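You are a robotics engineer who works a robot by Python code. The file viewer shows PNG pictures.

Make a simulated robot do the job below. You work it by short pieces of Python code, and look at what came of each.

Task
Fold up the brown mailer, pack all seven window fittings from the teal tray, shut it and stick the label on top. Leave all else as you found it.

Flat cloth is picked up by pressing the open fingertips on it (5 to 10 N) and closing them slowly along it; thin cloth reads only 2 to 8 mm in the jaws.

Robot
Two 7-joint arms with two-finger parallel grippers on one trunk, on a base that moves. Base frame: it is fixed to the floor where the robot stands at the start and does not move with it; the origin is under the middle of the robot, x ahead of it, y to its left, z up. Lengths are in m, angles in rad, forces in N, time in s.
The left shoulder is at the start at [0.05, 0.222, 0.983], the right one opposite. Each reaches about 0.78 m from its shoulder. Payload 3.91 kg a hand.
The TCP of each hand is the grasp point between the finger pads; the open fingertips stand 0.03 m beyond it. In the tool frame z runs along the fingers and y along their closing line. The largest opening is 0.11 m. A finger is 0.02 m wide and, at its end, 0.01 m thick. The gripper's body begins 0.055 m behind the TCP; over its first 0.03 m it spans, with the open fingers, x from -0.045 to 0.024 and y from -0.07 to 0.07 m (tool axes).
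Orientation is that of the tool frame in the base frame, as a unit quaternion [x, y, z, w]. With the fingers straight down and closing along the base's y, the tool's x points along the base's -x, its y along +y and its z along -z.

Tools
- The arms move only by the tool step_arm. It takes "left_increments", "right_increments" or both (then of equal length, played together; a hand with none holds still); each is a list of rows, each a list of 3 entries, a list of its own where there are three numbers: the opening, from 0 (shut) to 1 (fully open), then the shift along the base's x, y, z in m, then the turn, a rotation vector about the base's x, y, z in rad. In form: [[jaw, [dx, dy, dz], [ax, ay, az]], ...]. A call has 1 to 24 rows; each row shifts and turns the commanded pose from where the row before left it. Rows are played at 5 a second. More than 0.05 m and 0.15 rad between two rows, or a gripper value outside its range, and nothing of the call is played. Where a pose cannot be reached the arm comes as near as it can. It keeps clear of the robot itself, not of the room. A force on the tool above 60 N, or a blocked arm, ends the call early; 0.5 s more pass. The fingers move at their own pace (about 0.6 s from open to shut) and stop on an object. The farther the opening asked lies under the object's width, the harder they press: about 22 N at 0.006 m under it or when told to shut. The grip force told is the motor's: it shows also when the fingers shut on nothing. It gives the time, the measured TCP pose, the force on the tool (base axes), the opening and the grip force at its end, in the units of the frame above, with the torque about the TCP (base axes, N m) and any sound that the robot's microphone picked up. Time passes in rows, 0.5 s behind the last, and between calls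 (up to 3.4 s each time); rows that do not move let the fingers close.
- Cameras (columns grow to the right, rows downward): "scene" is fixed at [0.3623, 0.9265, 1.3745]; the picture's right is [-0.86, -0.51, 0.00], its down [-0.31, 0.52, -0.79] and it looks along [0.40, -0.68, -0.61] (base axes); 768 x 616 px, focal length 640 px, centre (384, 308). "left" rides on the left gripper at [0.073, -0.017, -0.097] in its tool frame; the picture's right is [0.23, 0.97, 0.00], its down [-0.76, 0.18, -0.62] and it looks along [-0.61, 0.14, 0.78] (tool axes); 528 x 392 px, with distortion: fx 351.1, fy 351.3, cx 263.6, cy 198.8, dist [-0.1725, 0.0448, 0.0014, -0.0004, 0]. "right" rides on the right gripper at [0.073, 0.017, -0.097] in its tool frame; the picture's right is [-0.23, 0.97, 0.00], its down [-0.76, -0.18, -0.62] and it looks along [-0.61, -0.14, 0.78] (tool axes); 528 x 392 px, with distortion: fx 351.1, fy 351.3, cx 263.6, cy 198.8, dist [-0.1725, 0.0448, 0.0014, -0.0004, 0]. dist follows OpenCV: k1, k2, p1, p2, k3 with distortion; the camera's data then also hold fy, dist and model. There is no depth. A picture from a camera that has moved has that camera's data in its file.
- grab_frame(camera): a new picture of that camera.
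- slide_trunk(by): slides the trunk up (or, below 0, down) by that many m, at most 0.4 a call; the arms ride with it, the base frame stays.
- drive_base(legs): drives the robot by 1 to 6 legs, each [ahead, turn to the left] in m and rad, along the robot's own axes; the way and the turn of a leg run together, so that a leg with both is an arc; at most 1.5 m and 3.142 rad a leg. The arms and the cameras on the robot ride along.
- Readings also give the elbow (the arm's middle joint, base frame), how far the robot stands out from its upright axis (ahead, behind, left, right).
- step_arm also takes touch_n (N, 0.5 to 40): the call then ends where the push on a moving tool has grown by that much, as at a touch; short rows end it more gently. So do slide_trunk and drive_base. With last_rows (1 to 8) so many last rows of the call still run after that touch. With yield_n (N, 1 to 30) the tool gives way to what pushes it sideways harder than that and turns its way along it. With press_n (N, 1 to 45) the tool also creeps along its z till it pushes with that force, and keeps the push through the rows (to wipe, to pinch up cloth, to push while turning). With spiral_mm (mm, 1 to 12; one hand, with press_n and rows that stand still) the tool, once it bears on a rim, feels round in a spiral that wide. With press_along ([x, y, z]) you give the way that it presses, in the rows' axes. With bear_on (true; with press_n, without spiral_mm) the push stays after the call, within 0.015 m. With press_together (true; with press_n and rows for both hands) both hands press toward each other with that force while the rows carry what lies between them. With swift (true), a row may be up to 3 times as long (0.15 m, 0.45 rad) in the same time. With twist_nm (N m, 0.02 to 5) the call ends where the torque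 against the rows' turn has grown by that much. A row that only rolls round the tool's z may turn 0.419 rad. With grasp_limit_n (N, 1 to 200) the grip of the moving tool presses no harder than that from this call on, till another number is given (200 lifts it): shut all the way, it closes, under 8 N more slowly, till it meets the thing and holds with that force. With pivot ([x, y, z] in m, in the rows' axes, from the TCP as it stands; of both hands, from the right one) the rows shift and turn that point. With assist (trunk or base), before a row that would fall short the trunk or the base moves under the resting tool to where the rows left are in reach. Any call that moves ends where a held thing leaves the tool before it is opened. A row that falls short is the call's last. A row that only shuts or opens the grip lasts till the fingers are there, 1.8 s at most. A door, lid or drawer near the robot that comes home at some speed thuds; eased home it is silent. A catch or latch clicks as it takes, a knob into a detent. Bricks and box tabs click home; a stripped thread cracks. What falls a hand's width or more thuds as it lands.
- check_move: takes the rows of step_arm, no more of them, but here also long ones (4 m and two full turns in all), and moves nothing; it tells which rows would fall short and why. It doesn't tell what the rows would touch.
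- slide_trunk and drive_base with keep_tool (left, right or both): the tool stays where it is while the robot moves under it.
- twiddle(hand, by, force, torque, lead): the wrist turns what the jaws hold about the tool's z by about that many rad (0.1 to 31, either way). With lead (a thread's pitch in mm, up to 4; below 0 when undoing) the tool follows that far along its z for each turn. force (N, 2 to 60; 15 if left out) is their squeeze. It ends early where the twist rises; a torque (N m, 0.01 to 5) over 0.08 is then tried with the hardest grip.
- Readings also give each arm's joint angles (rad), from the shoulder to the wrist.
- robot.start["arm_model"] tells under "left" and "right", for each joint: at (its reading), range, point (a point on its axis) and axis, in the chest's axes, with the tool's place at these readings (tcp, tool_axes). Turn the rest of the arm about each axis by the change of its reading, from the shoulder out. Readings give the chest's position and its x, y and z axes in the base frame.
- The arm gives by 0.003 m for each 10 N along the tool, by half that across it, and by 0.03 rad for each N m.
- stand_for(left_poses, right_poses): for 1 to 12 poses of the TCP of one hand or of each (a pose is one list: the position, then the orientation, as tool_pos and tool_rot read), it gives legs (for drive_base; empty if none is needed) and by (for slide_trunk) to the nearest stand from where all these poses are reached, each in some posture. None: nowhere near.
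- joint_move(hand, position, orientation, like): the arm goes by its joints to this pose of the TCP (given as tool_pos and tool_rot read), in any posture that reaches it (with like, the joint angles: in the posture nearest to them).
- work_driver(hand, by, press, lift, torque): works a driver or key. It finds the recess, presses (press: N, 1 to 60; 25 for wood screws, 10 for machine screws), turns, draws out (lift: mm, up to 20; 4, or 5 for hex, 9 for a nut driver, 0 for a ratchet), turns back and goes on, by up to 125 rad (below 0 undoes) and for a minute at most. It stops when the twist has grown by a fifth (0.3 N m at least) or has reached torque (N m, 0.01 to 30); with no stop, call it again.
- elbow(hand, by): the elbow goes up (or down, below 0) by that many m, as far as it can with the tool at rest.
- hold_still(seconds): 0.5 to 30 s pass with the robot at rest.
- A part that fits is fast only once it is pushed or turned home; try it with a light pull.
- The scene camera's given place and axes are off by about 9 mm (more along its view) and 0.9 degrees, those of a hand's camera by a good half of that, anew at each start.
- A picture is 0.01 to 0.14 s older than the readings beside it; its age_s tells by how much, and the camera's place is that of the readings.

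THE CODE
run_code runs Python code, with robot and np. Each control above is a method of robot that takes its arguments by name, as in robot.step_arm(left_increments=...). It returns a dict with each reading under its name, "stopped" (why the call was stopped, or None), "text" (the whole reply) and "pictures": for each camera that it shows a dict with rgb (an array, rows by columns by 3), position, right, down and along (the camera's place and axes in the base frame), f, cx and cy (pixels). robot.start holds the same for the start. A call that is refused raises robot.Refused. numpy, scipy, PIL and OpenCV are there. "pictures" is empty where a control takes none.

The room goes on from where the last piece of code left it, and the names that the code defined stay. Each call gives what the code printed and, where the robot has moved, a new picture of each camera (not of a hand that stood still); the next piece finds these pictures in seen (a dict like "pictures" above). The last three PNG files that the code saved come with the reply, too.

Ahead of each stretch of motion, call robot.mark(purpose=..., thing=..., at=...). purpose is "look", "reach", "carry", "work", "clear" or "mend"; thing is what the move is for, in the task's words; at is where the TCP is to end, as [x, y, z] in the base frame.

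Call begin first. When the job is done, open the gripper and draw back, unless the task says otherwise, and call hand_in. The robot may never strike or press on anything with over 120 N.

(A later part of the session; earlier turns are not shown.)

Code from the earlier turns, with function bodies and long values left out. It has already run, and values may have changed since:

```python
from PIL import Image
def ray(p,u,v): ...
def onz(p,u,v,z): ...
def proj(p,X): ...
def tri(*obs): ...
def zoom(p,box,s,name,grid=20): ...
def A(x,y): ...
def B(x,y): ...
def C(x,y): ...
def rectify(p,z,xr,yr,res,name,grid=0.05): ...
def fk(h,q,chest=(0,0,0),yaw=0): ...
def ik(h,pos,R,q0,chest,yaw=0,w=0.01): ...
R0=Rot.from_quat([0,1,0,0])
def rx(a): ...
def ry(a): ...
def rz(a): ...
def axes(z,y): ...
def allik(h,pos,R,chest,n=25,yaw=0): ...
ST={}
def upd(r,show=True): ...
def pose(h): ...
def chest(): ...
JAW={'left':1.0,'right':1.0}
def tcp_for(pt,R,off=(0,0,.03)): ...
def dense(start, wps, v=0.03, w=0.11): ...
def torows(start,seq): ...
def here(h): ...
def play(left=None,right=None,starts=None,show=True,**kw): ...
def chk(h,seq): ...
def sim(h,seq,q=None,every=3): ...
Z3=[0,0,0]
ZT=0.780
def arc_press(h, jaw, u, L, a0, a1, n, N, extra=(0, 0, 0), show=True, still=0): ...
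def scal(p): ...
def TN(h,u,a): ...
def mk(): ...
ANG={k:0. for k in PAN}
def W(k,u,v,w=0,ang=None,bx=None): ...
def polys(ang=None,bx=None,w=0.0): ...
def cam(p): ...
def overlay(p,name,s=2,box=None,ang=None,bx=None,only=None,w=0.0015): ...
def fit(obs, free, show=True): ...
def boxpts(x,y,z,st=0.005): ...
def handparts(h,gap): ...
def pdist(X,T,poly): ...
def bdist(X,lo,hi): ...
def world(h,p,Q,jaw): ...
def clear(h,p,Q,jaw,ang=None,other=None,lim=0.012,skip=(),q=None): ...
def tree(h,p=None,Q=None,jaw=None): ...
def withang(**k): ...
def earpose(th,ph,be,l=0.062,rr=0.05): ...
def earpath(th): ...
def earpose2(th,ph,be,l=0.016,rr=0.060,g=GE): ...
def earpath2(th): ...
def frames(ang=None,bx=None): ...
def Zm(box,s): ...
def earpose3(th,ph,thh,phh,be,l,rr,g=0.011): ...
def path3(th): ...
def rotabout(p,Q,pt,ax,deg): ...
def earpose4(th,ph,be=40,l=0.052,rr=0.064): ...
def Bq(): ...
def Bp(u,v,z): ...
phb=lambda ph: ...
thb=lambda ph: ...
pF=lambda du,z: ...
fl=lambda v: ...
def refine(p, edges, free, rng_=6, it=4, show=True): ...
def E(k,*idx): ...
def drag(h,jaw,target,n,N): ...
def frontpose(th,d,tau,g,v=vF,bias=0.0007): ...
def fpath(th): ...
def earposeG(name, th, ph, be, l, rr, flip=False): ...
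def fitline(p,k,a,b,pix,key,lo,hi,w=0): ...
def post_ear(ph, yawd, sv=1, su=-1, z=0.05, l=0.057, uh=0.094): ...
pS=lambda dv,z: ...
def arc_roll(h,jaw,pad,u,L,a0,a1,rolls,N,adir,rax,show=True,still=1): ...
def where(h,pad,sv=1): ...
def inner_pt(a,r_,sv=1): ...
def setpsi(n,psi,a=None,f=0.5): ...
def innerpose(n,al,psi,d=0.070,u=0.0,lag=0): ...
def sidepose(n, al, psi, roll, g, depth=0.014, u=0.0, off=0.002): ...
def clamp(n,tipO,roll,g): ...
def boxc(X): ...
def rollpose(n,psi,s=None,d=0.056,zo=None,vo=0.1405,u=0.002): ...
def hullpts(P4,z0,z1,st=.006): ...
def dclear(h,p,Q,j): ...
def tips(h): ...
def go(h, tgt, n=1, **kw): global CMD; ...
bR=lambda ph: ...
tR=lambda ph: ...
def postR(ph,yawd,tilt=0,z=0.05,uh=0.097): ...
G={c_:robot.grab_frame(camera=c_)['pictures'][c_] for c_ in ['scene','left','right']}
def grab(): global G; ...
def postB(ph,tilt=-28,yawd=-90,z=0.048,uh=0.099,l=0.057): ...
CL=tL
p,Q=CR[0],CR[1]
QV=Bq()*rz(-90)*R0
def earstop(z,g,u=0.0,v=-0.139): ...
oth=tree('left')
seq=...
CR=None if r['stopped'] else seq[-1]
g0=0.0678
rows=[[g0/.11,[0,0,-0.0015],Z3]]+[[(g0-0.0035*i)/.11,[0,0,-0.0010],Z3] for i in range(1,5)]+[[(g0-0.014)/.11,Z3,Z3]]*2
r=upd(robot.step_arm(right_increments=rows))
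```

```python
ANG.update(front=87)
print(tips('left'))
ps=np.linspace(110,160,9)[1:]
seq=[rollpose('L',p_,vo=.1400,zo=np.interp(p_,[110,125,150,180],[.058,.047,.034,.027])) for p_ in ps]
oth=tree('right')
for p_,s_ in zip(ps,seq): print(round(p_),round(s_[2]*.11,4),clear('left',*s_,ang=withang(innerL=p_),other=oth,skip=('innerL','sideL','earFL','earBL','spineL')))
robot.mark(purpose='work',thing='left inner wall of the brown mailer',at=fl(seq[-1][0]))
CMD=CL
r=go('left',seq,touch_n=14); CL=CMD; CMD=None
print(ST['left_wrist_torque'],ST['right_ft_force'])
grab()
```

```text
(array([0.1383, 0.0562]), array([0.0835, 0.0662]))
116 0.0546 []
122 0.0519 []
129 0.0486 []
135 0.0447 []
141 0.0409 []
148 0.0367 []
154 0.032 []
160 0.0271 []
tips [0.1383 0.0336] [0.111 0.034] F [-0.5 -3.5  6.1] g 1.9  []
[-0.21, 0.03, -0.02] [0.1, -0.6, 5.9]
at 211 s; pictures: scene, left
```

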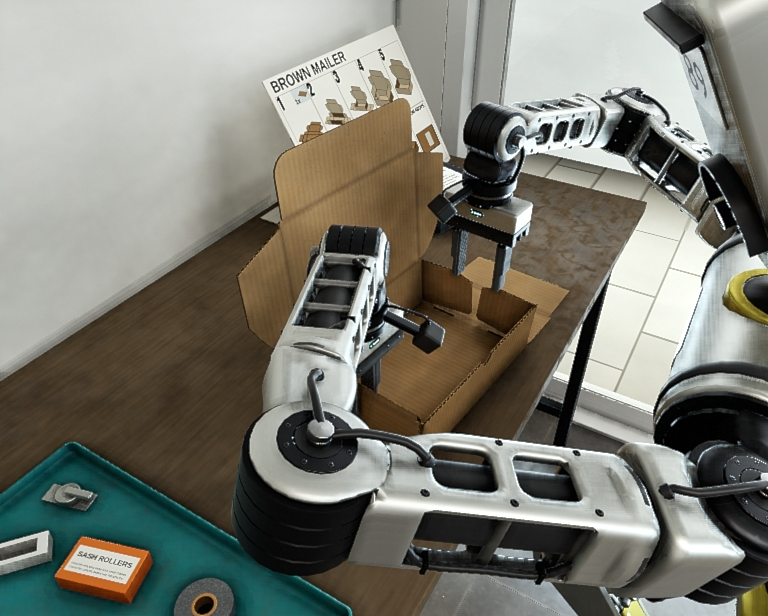

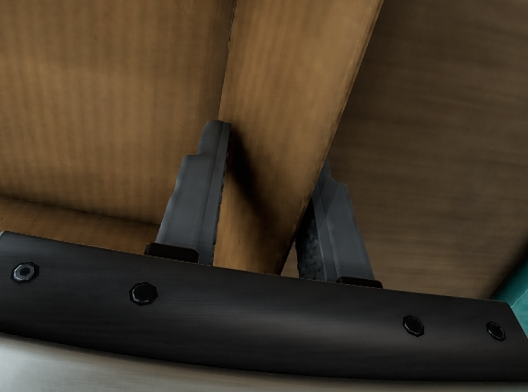

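```python
seq=[]
for g in (0.023,0.019,0.015,0.011,0.007):
    seq.append(clamp('L',Bp(0.002,0.1395 if g>0.01 else 0.138,0.030),0,g))
CMD=CL
r=go('left',seq); CL=CMD; CMD=None
print(ST['text'])
grab()
im=Image.fromarray(G['left']['rgb']); im.resize((im.width*2,im.height*2),Image.LANCZOS).save('l.png')
im=Image.fromarray(G['right']['rgb']); im.resize((im.width*2,im.height*2),Image.LANCZOS).save('r.png')
zoom(G['scene'],(320,300,520,480),6,'z.png',grid=0)
```

```text
tips [0.1401 0.0294] [0.1279 0.0294] F [-0.4  1.1  2.9] g 16.1  []
time_s: 213.2
left_tool_pos: [0.6615, 0.484, 0.8394]
left_tool_rot: [0.057, 0.998, -0.002, 0.002]
left_ft_force: [-0.3, 1.1, 2.9]
left_mean force: [-0.06, -0.43, 2.46]
left_wrist_torque: [0.0, -0.04, 0.02]
left_finger_gap: 0.0122
left_grasp_force: 16.1
left_joint angles: [1.868, 0.684, -1.768, 1.868, 1.785, -1.494, 1.044]
left_elbow: [0.5254, 0.7404, 1.0468]
right_tool_pos: [0.6273, 0.2096, 0.8872]
right_tool_rot: [0.746, 0.666, 0.001, 0.002]
right_ft_force: [0.2, -1.1, 6.3]
right_mean force: [-0.11, -0.49, 6.09]
right_wrist_torque: [0.04, 0.02, 0.0]
right_finger_gap: 0.0536
right_grasp_force: 0.0
right_joint angles: [1.744, 0.7, -1.438, 1.95, -1.358, 1.747, -0.188]
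right_elbow: [0.5267, -0.0522, 1.0219]
left joints allow a turn about the tool's z of: [4.014, -1.92]
trunk travel left (down, up): [-0.22, 0.262]
robot x, y, heading: [0.2426, 0.3446, -0.009]
stands out: [0.465, 0.293, 0.459, 0.46]
chest position: [0.242, 0.3473, 0.9784]
chest axes: [[1.0, -0.0062, 0.0005], [0.0062, 1.0, -0.0001], [-0.0005, 0.0001, 1.0]]
at 214 s; pictures: scene, left, l.png, r.png, z.png
```

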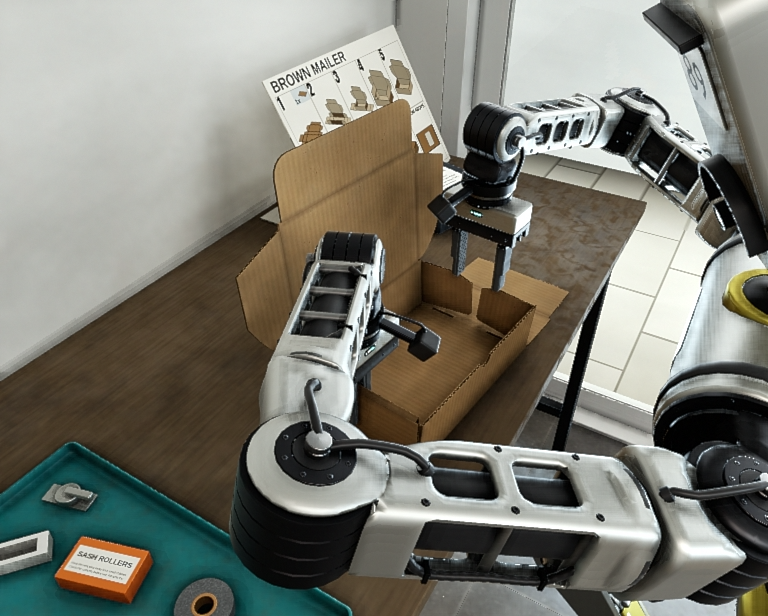

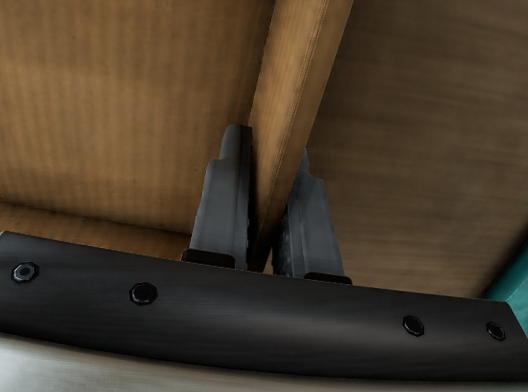

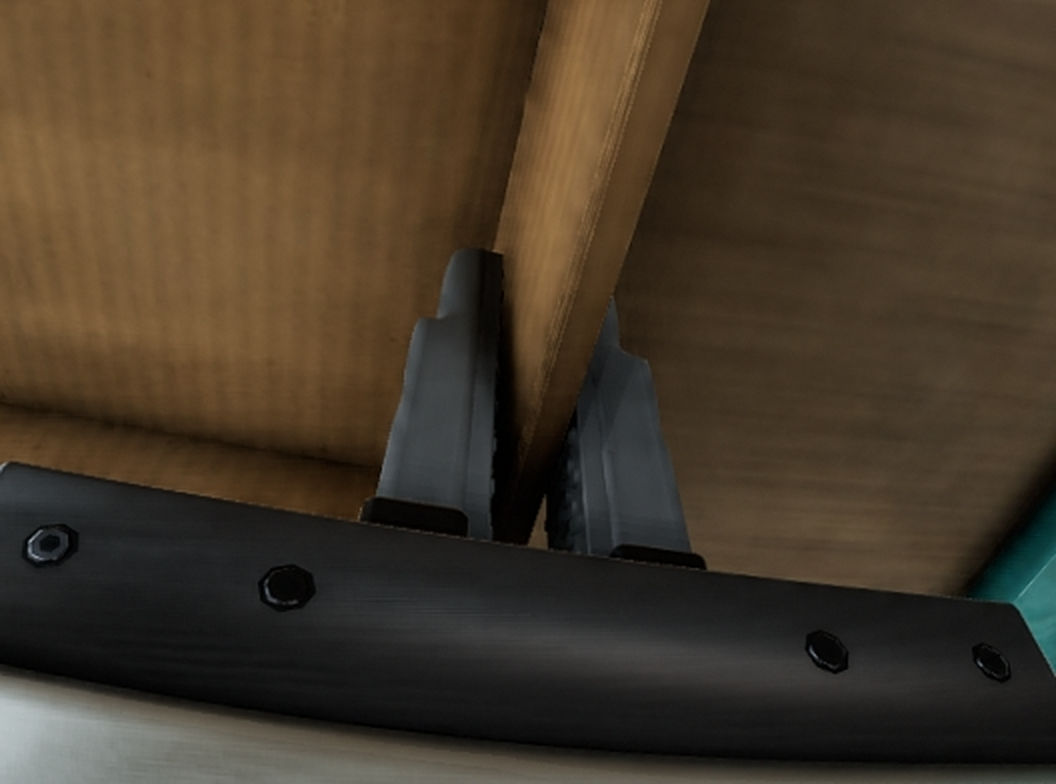

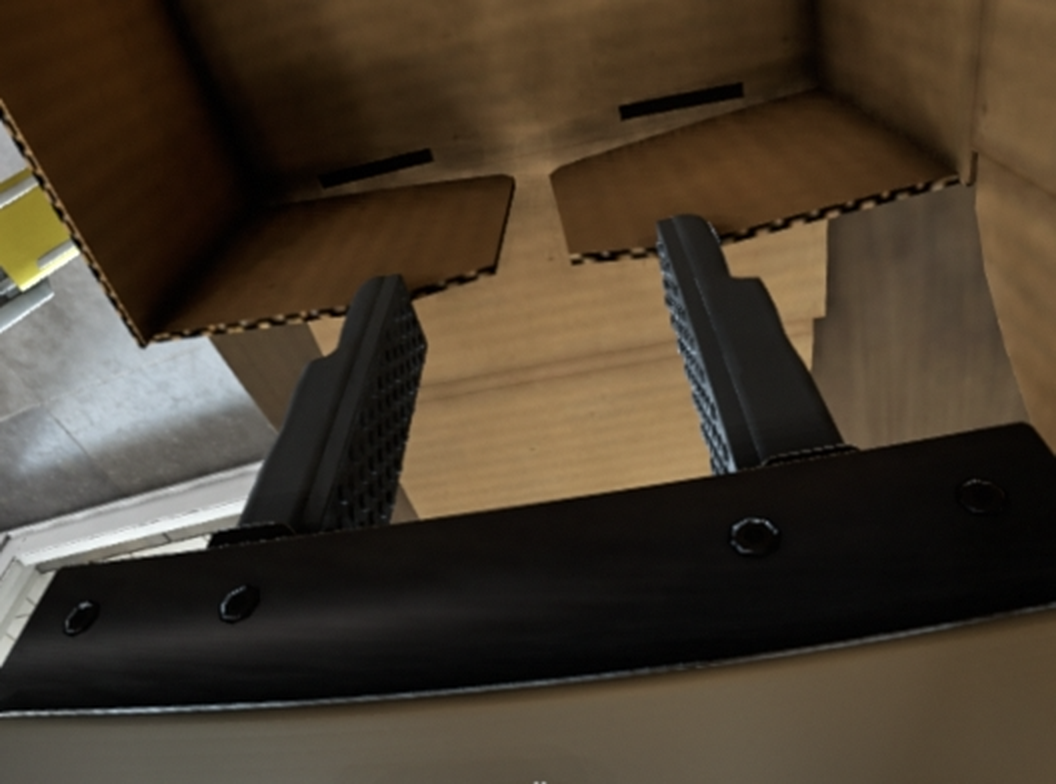

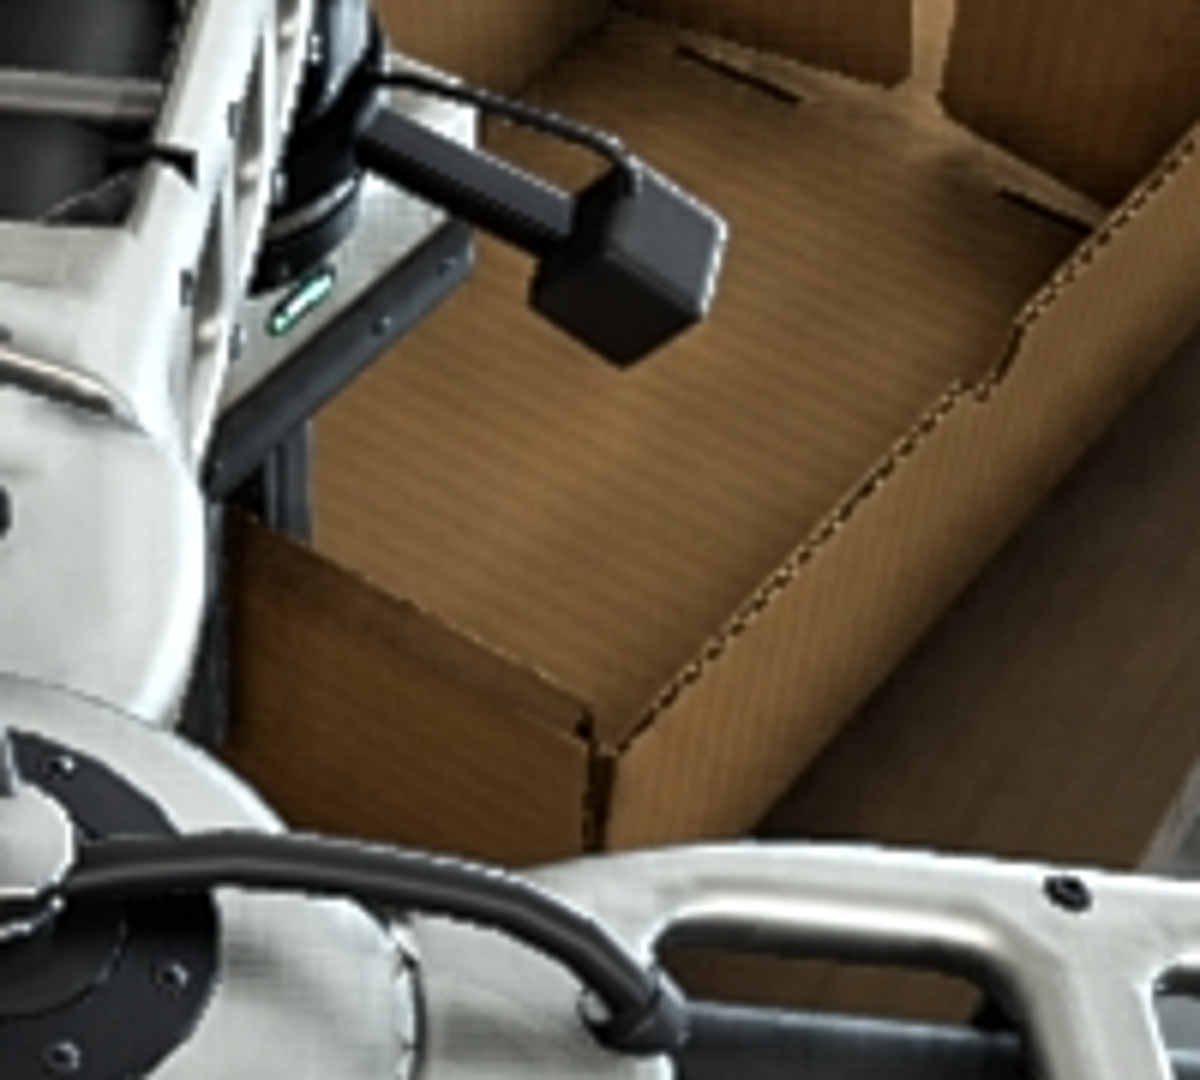

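```python
def cl(vc,z,g,u=0.002,roll=0,n='L'):
    sv=1 if n=='L' else -1;Q=Bq()*rx(-sv*roll)*R0
    return tcp_for(Bp(u,sv*vc,z),Q),Q,g/.11
seq=[cl(.1325,.030,.016),cl(.1325,.021,.017),cl(.1325,.012,.017),cl(.1335,.011,.010),cl(.1345,.011,0.0),cl(.1345,.011,0.0)]
CMD=CL
r=go('left',seq); CL=CMD; CMD=None
print(ST['left_finger_gap'],[l for l in ST['text'].split('\n') if not l.startswith(('left_','right_'))])
grab()
im=Image.fromarray(G['left']['rgb']); im.resize((im.width*2,im.height*2),Image.LANCZOS).save('l.png')
zoom(G['scene'],(320,300,520,480),6,'z.png',grid=0)
```

```text
tips [0.1399 0.0092] [0.1312 0.0092] F [1.4 2.2 1.3] g 22.0  []
0.0087 ['time_s: 216.3', "left joints allow a turn about the tool's z of: [4.014, -1.92]", 'trunk travel left (down, up): [-0.22, 0.262]', 'robot x, y, heading: [0.2426, 0.3446, -0.009]', 'stands out: [0.465, 0.293, 0.459, 0.46]', 'chest position: [0.2421, 0.3473, 0.9784]', 'chest axes: [[1.0, -0.0062, 0.0004], [0.0062, 1.0, -0.0002], [-0.0004, 0.0002, 1.0]]']
at 217 s; pictures: scene, left, l.png, z.png
```

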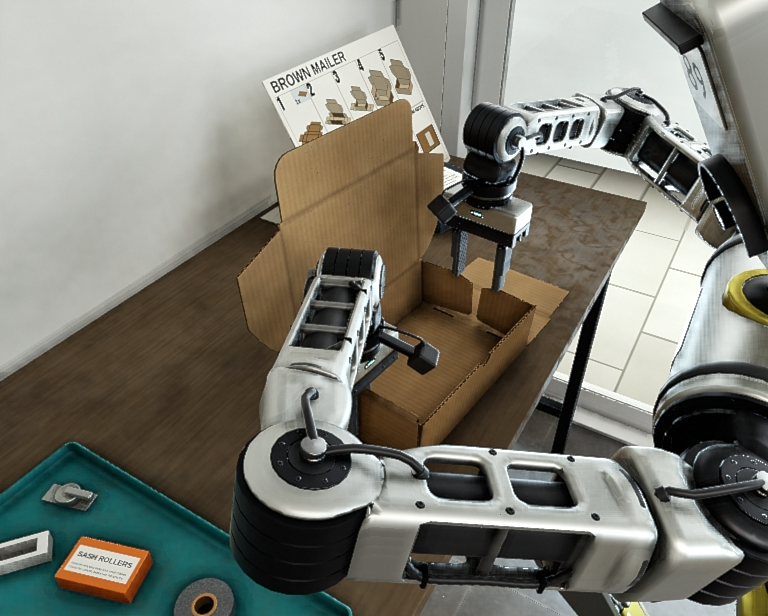

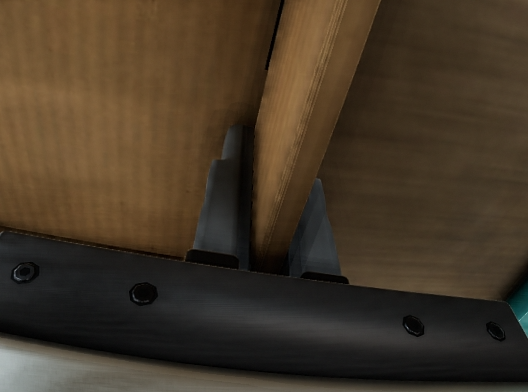

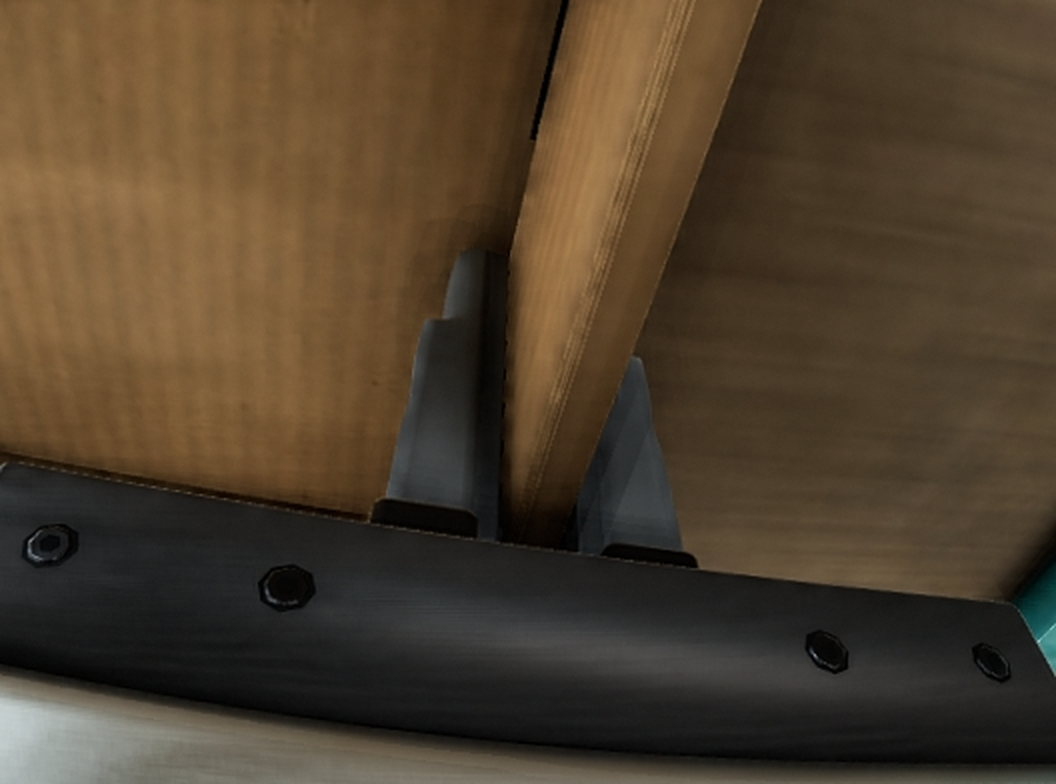

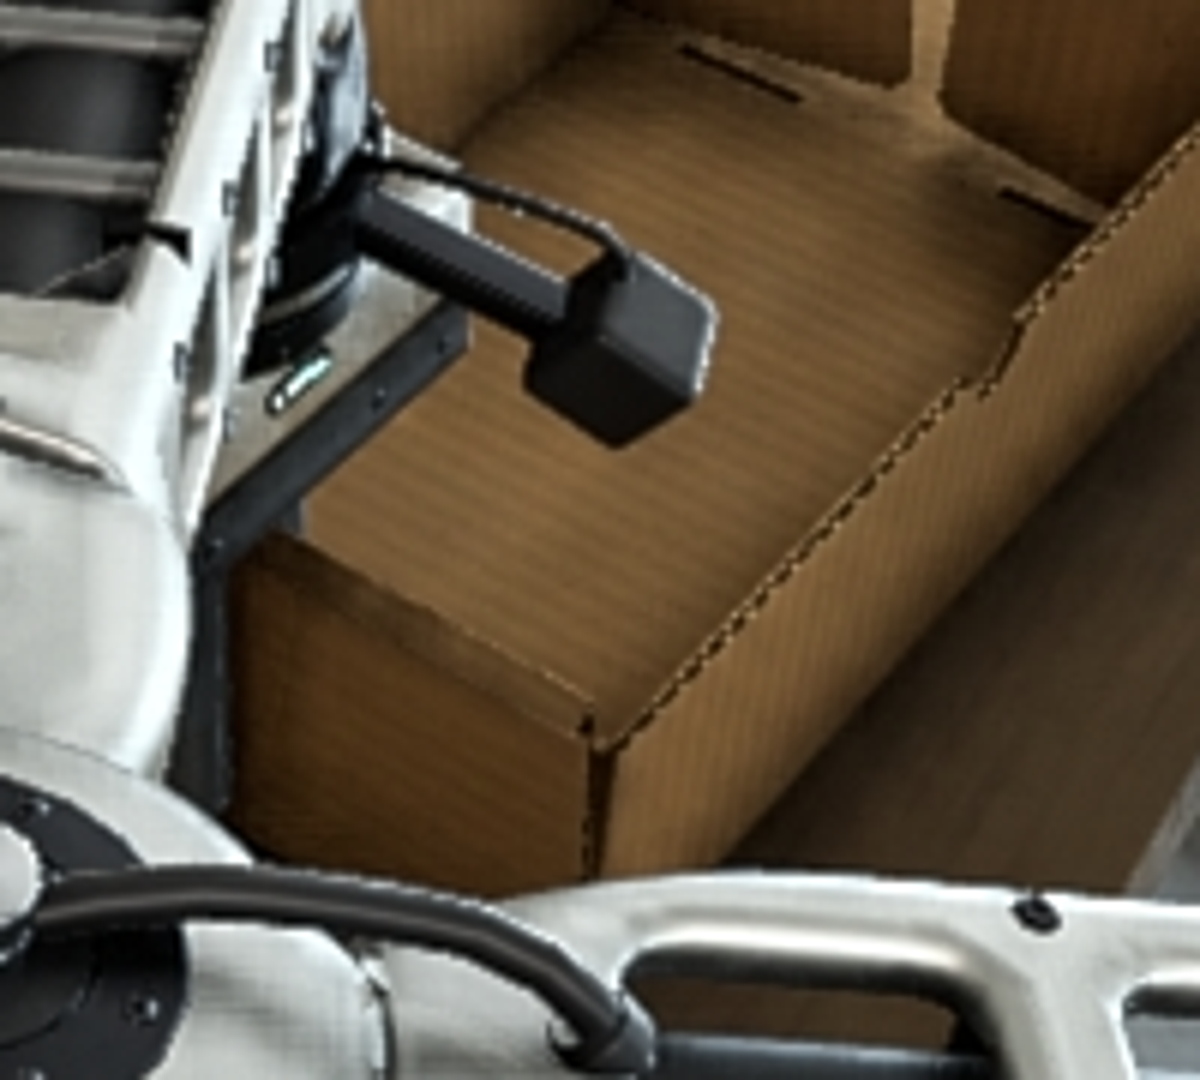

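```python
def snd(r): return [l for l in r['text'].split('\n') if not l.startswith(('left_','right_','time_s','trunk','robot x','stands','chest','left joints','right joints'))]
robot.mark(purpose='work',thing='tabs of the left inner wall of the brown mailer',at=fl(pose('left')[0]-[0,0,.004]))
r=upd(robot.step_arm(left_increments=[[0.0,Z3,Z3]]*6,press_n=38)); print(tips('left'),snd(r))
grab()
im=Image.fromarray(G['left']['rgb']); im.resize((im.width*2,im.height*2),Image.LANCZOS).save('l.png')
zoom(G['scene'],(320,300,520,480),6,'z.png',grid=0)
```

```text
stopped: None
  L [0.6632, 0.4855, 0.8143] F [-2.6, 7.5, 30.7] T [0.41, 0.03, 0.0] gap 0.0093 g 21.6 q [ 1.81  0.69 -1.79  1.88  1.72 -1.45  1.06]
  R [0.6269, 0.2105, 0.8863] F [2.9, 0.1, 4.7] T [0.02, -0.01, 0.01] gap 0.0534 g 0.1 q [ 1.74  0.7  -1.44  1.95 -1.36  1.74 -0.19]
  > left joints allow a turn about the tool's z of: [4.014, -1.92]
(array([0.1405, 0.0043]), array([0.1312, 0.0043])) []
at 218 s; pictures: scene, left, l.png, z.png
```

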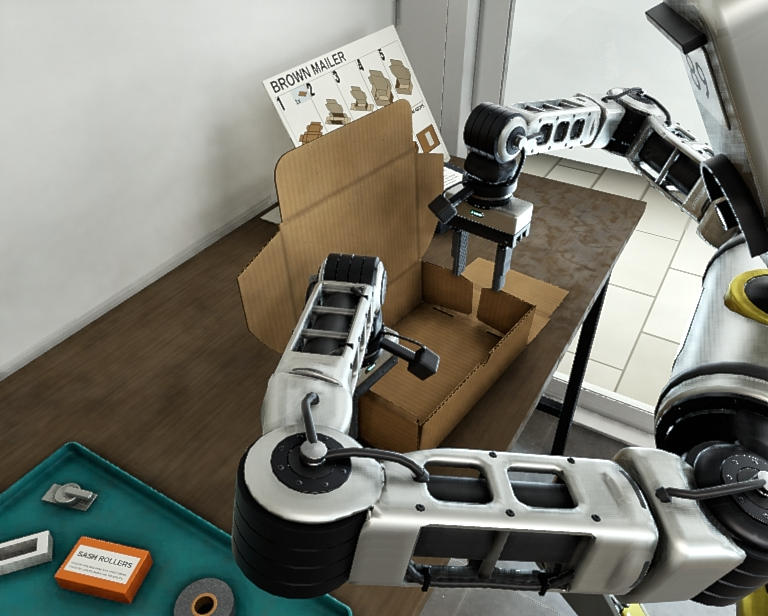

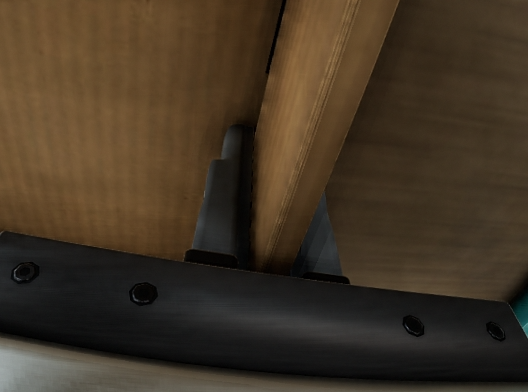

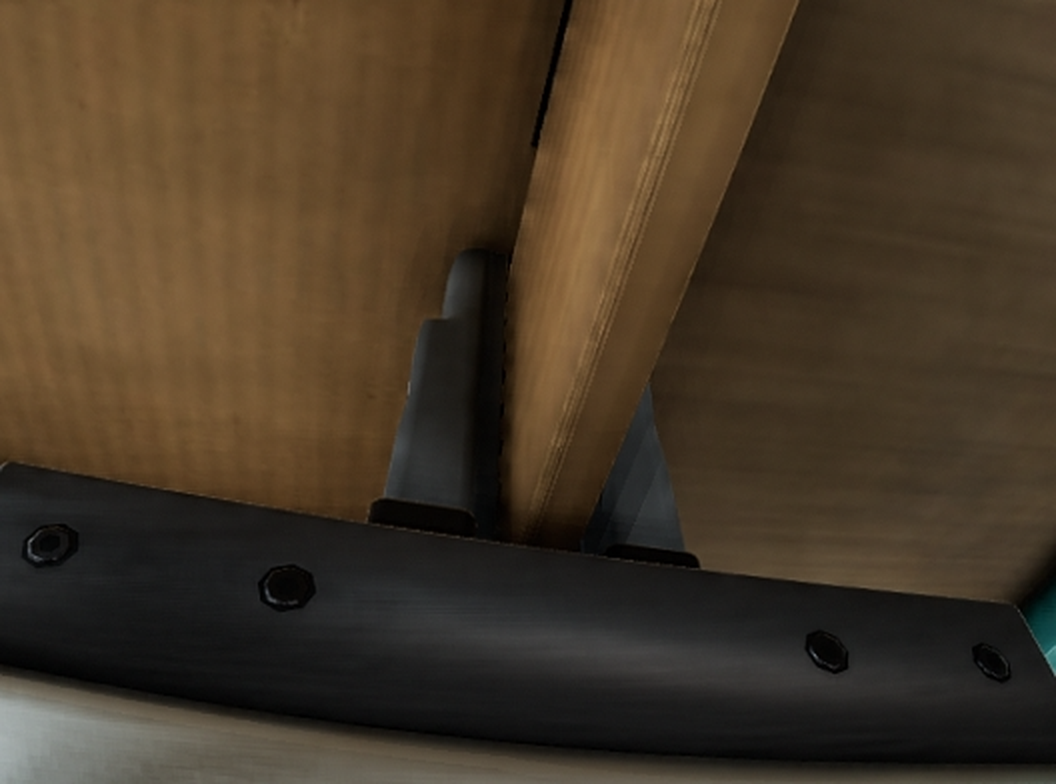

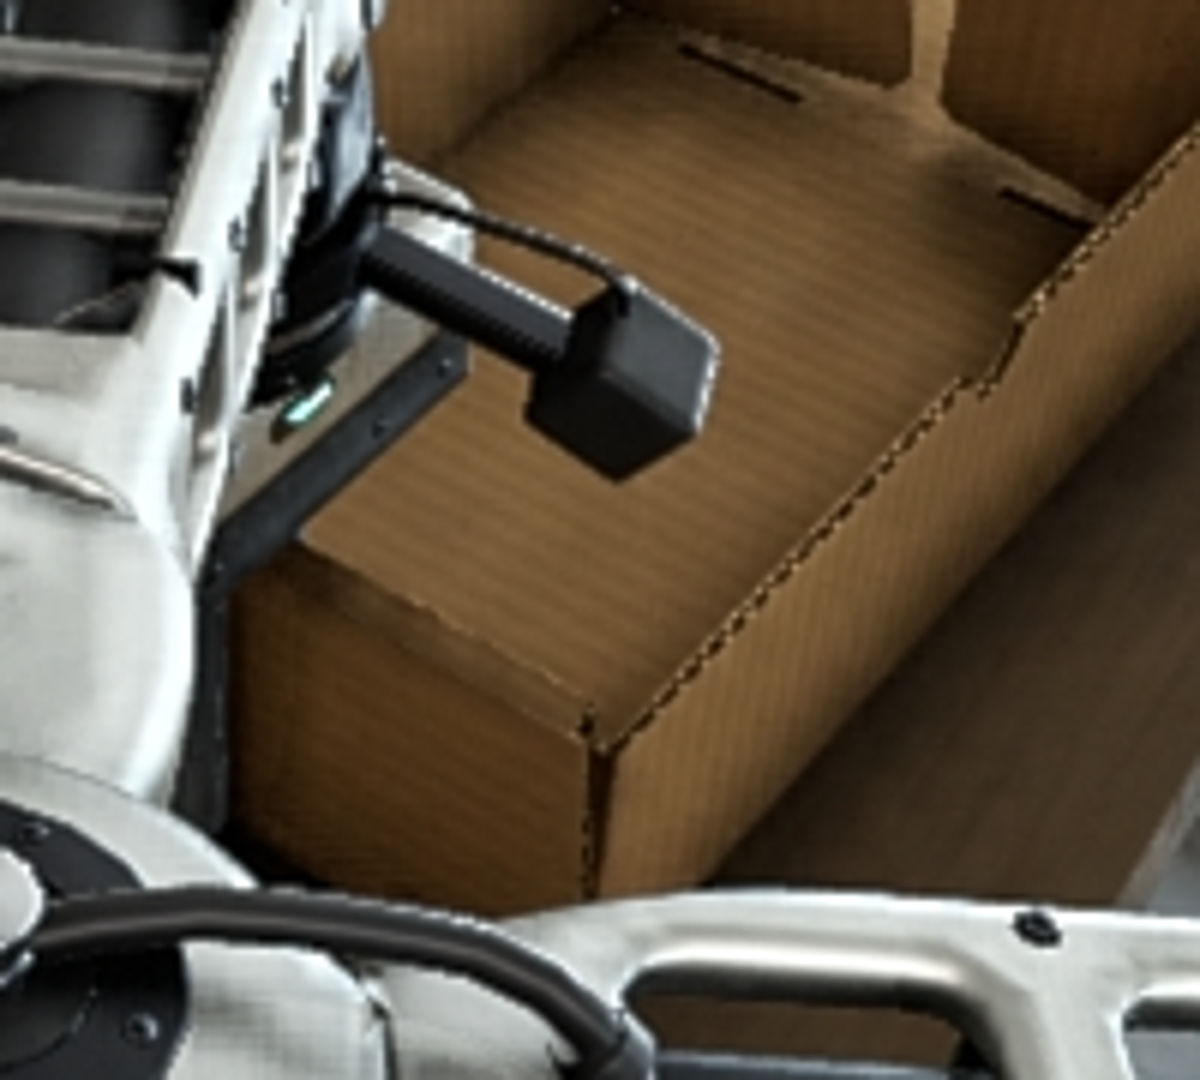

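```python
print([k for k in r.keys()])
ANG.update(sideL=90,spineL=60,innerL=120,earFL=90,earBL=90,front=87,back=86)
L_=G['left']
overlay(L_,'o.png',s=5,box=(220,0,420,200),only=['innerL','spineL','sideL'])
im=Image.fromarray(L_['rgb']).crop((220,0,420,200)); a=np.asarray(im).astype(float); a=255*(np.clip(a/200,0,1))**0.6
Image.fromarray(a.astype(np.uint8)).resize((1200,1200),Image.BICUBIC).save('z.png')
for u_ in (-.029,-.065): print(proj(L_,Bp(u_,.131,.003)))
print(boxc(L_['position']))
```

```text
['stopped', 'text', 'time_s', 'left_tool_pos', 'left_tool_rot', 'left_ft_force', 'left_mean force', 'left_wrist_torque', 'left_finger_gap', 'left_grasp_force', 'left_joint angles', 'left_elbow', 'right_tool_pos', 'right_tool_rot', 'right_ft_force', 'right_mean force', 'right_wrist_torque', 'right_finger_gap', 'right_grasp_force', 'right_joint angles', 'right_elbow', "left joints allow a turn about the tool's z of", 'trunk travel left (down, up)', 'robot x, y, heading', 'stands out', 'chest position', 'chest axes', 'pictures']
[[270.1356  72.9397]]
[[296.7795 -30.4395]]
[-0.0714  0.1189  0.129 ]
at 218 s; pictures: o.png, z.png
```

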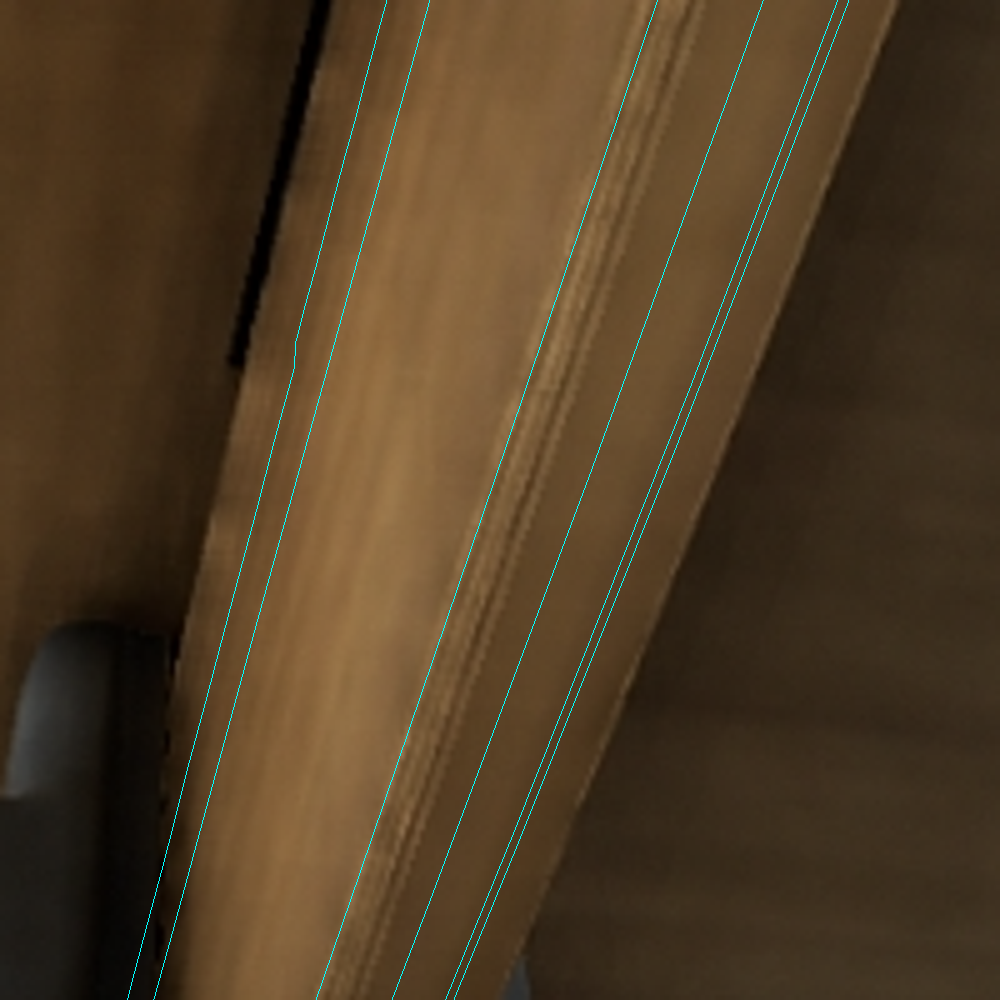

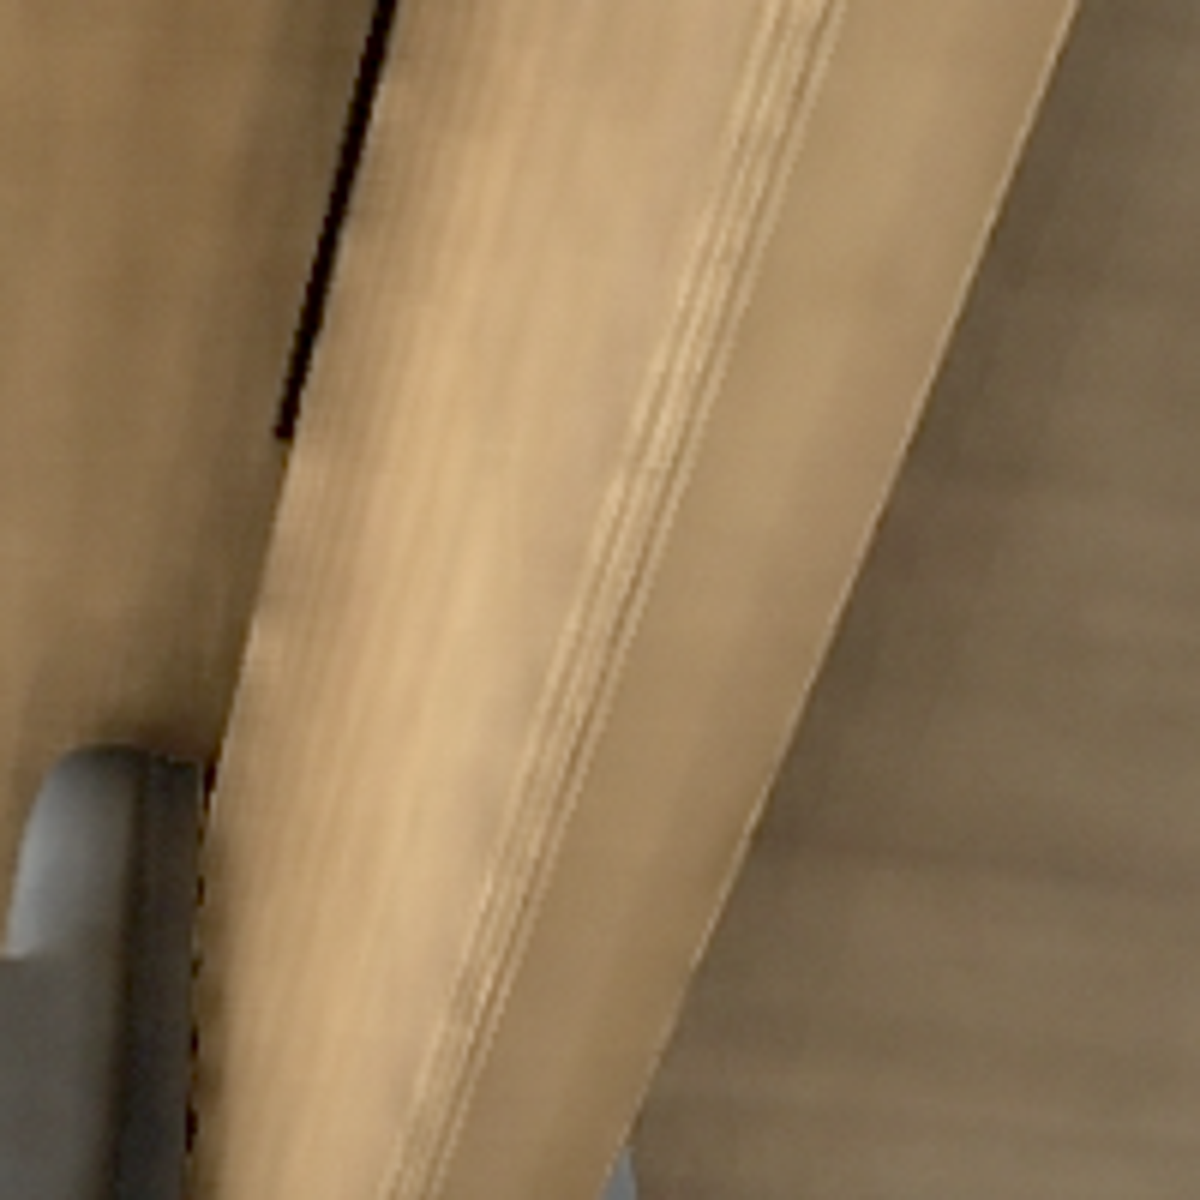

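```python
def avgframe(c_,n=6):
    fs=[robot.grab_frame(camera=c_)['pictures'][c_] for _ in range(n)]
    p=dict(fs[-1]); p['rgb']=np.mean([f['rgb'].astype(float) for f in fs],0).round().astype(np.uint8); return p
Sa=avgframe('scene')
a=Sa['rgb'][385:450,375:440].astype(float); a=255*np.clip(a/170,0,1)**0.7
Image.fromarray(a.astype(np.uint8)).resize((1300,1300),Image.BICUBIC).save('z.png')
for s_ in (30,45,60,75,90):
    A_=withang(spineL=s_,innerL=180-s_)
    print(s_,[((proj(cam(Sa),W('spineL',-.086,v_,w_,A_))[0]-[375,385]+.5)*20).round() for v_,w_ in((.215,-.0015),(.222,-.0015))], ((proj(cam(Sa),W('innerL',-.086,.222,-.0015,A_))[0]-[375,385]+.5)*20).round())
print('side top',((proj(cam(Sa),W('sideL',-.0895,.215,-.0015))[0]-[375,385]+.5)*20).round(),'front top',((proj(cam(Sa),W('front',-.1655,.1345,0))[0]-[375,385]+.5)*20).round())
c0=boxc(L_['position'])
for nm,px in (('slot in',(220+375/6,0)),('foot',(220+400/6,0)),('crease0',(220+770/6,0)),('crease1',(220+845/6,0)),('sil',(220+1080/6,0)),('foot2',(220+222/6,125)),('crease0',(220+525/6,125)),('crease1',(220+595/6,125)),('sil',(220+782/6,125)),('pad',(220+205/6,127))):
    X=boxc(onz(L_,px[0],px[1],ZT+.05) if onz.__code__.co_argcount==4 else onz(L_,px,ZT+.05))-c0; print(nm,round(X[1]/-X[2],4))
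```

```text
30 [array([813., 744.]), array([853., 628.])] [882. 607.]
45 [array([815., 737.]), array([870., 620.])] [896. 606.]
60 [array([819., 731.]), array([884., 620.])] [907. 612.]
75 [array([823., 725.]), array([894., 628.])] [913. 626.]
90 [array([827., 720.]), array([900., 643.])] [914. 646.]
side top [863. 785.] front top [975. 776.]
slot in 0.0799
foot 0.0906
crease0 0.2483
crease1 0.2806
sil 0.3832
foot2 0.096
crease0 0.2518
crease1 0.288
sil 0.3854
pad 0.0888
at 218 s; pictures: z.png
```

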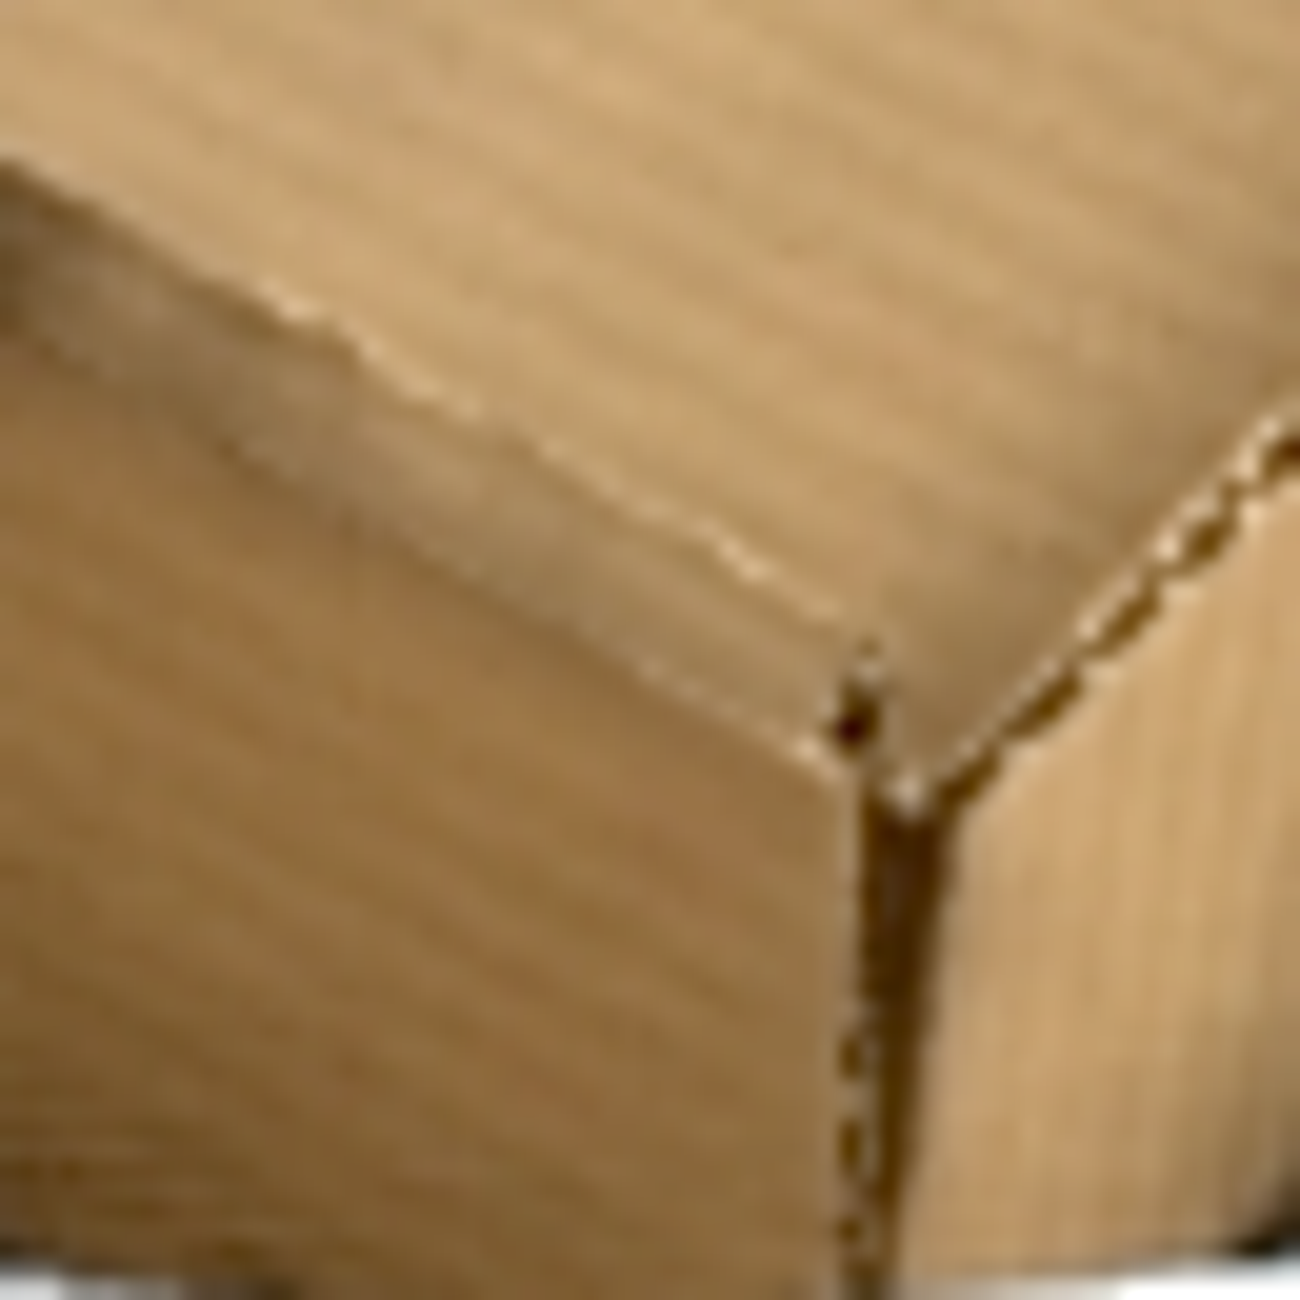

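```python
def clp(vc,z,g,u,pitch,n='L',yawd=0):
    sv=1 if n=='L' else -1;Q=Bq()*ry(-pitch)*rz(yawd)*R0
    return tcp_for(Bp(u,sv*vc,z),Q),Q,g/.11
oth=tree('right')
for pit,z_ in ((24,.018),(24,.010),(28,.014)):
    t=clp(.1355,z_,.009,0.010,pit); print(pit,z_,boxc(t[0]+t[1].apply([.024,0,-.055])).round(4),clear('left',*t,other=oth,lim=.02,skip=('innerL','sideL','earFL','earBL','spineL')))
sim('left',[t])
```

```text
24 0.018 [-0.0465  0.1355  0.0859] ['f+/base 11', 'f+/table 14', 'f-/base 11', 'f-/table 14', 'body/earFL 10', 'body/sideL 6', 'body/spineL 2', 'body/innerL 2']
24 0.01 [-0.0465  0.1355  0.0779] ['f+/base 3', 'f+/table 6', 'f-/base 3', 'f-/table 6', 'body/earFL 3', 'body/sideL -0', 'body/spineL -1', 'body/innerL -1', 'cam/front 14', 'cam/earFL 16', 'cam/sideL 15', 'cam/spineL 14', 'cam/innerL 14']
28 0.014 [-0.0511  0.1355  0.0778] ['f+/base 7', 'f+/table 9', 'f-/base 6', 'f-/table 9', 'body/earFL 3', 'body/sideL -0', 'body/spineL -1', 'body/innerL -1', 'cam/front 13', 'cam/earFL 15', 'cam/sideL 15', 'cam/spineL 17', 'cam/innerL 17']
0 [0.655 0.486 0.82 ] [ 1.8   0.84 -1.78  2.27  1.18 -1.33  1.39] 0.0 0.0 elb [0.5  0.78 1.02]
at 218 s; pictures: none, as the robot has not moved
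```

```python
t=clp(.1355,.024,.011,0.012,26)
robot.mark(purpose='work',thing='top of the left wall of the brown mailer',at=fl(t[0]))
r=upd(robot.step_arm(left_increments=[[.011/.11,[0,0,.005],Z3],[.011/.11,[0,0,.012],Z3]],right_increments=[[.0536/.11,[0,0,0],Z3],[.0495/.11,[0,0,-.0012],Z3]])); JAW['left']=.1; JAW['right']=.0495/.11
print(tips('left'))
seq=dense(here('left'),[(*t,5)])
r=play(left=seq); print(boxc(pose('left')[0]+pose('left')[1].apply([0,0,.03])))
grab(); zoom(G['scene'],(320,300,520,480),6,'z.png',grid=0)
```

```text
stopped: None
  L [0.6608, 0.4836, 0.8158] F [-0.5, -0.5, -1.9] T [0.1, -0.04, 0.04] gap 0.0099 g 4.3 q [ 1.82  0.68 -1.78  1.88  1.74 -1.47  1.05]
  R [0.6269, 0.2103, 0.8861] F [-1.3, -0.9, 5.5] T [-0.04, 0.0, -0.03] gap 0.049 g 0.0 q [ 1.74  0.7  -1.44  1.95 -1.36  1.74 -0.18]
  > left joints allow a turn about the tool's z of: [4.014, -1.92]
  > right joints allow a turn about the tool's z of: [3.665, -2.793]
(array([0.1387, 0.0058]), array([0.1288, 0.0058]))
stopped: None
  L [0.6582, 0.4851, 0.8304] F [-1.7, -0.1, -0.7] T [0.05, 0.2, 0.02] gap 0.0124 g 3.4 q [ 1.88  0.83 -1.82  2.22  1.3  -1.3   1.34]
  R [0.6272, 0.2104, 0.8859] F [-0.9, -1.2, 6.5] T [-0.01, 0.0, -0.06] gap 0.049 g 0.0 q [ 1.74  0.7  -1.44  1.95 -1.36  1.74 -0.19]
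  > left joints allow a turn about the tool's z of: [4.363, -1.745]
[0.0118 0.1346 0.0233]
at 220 s; pictures: scene, right, left, z.png
```

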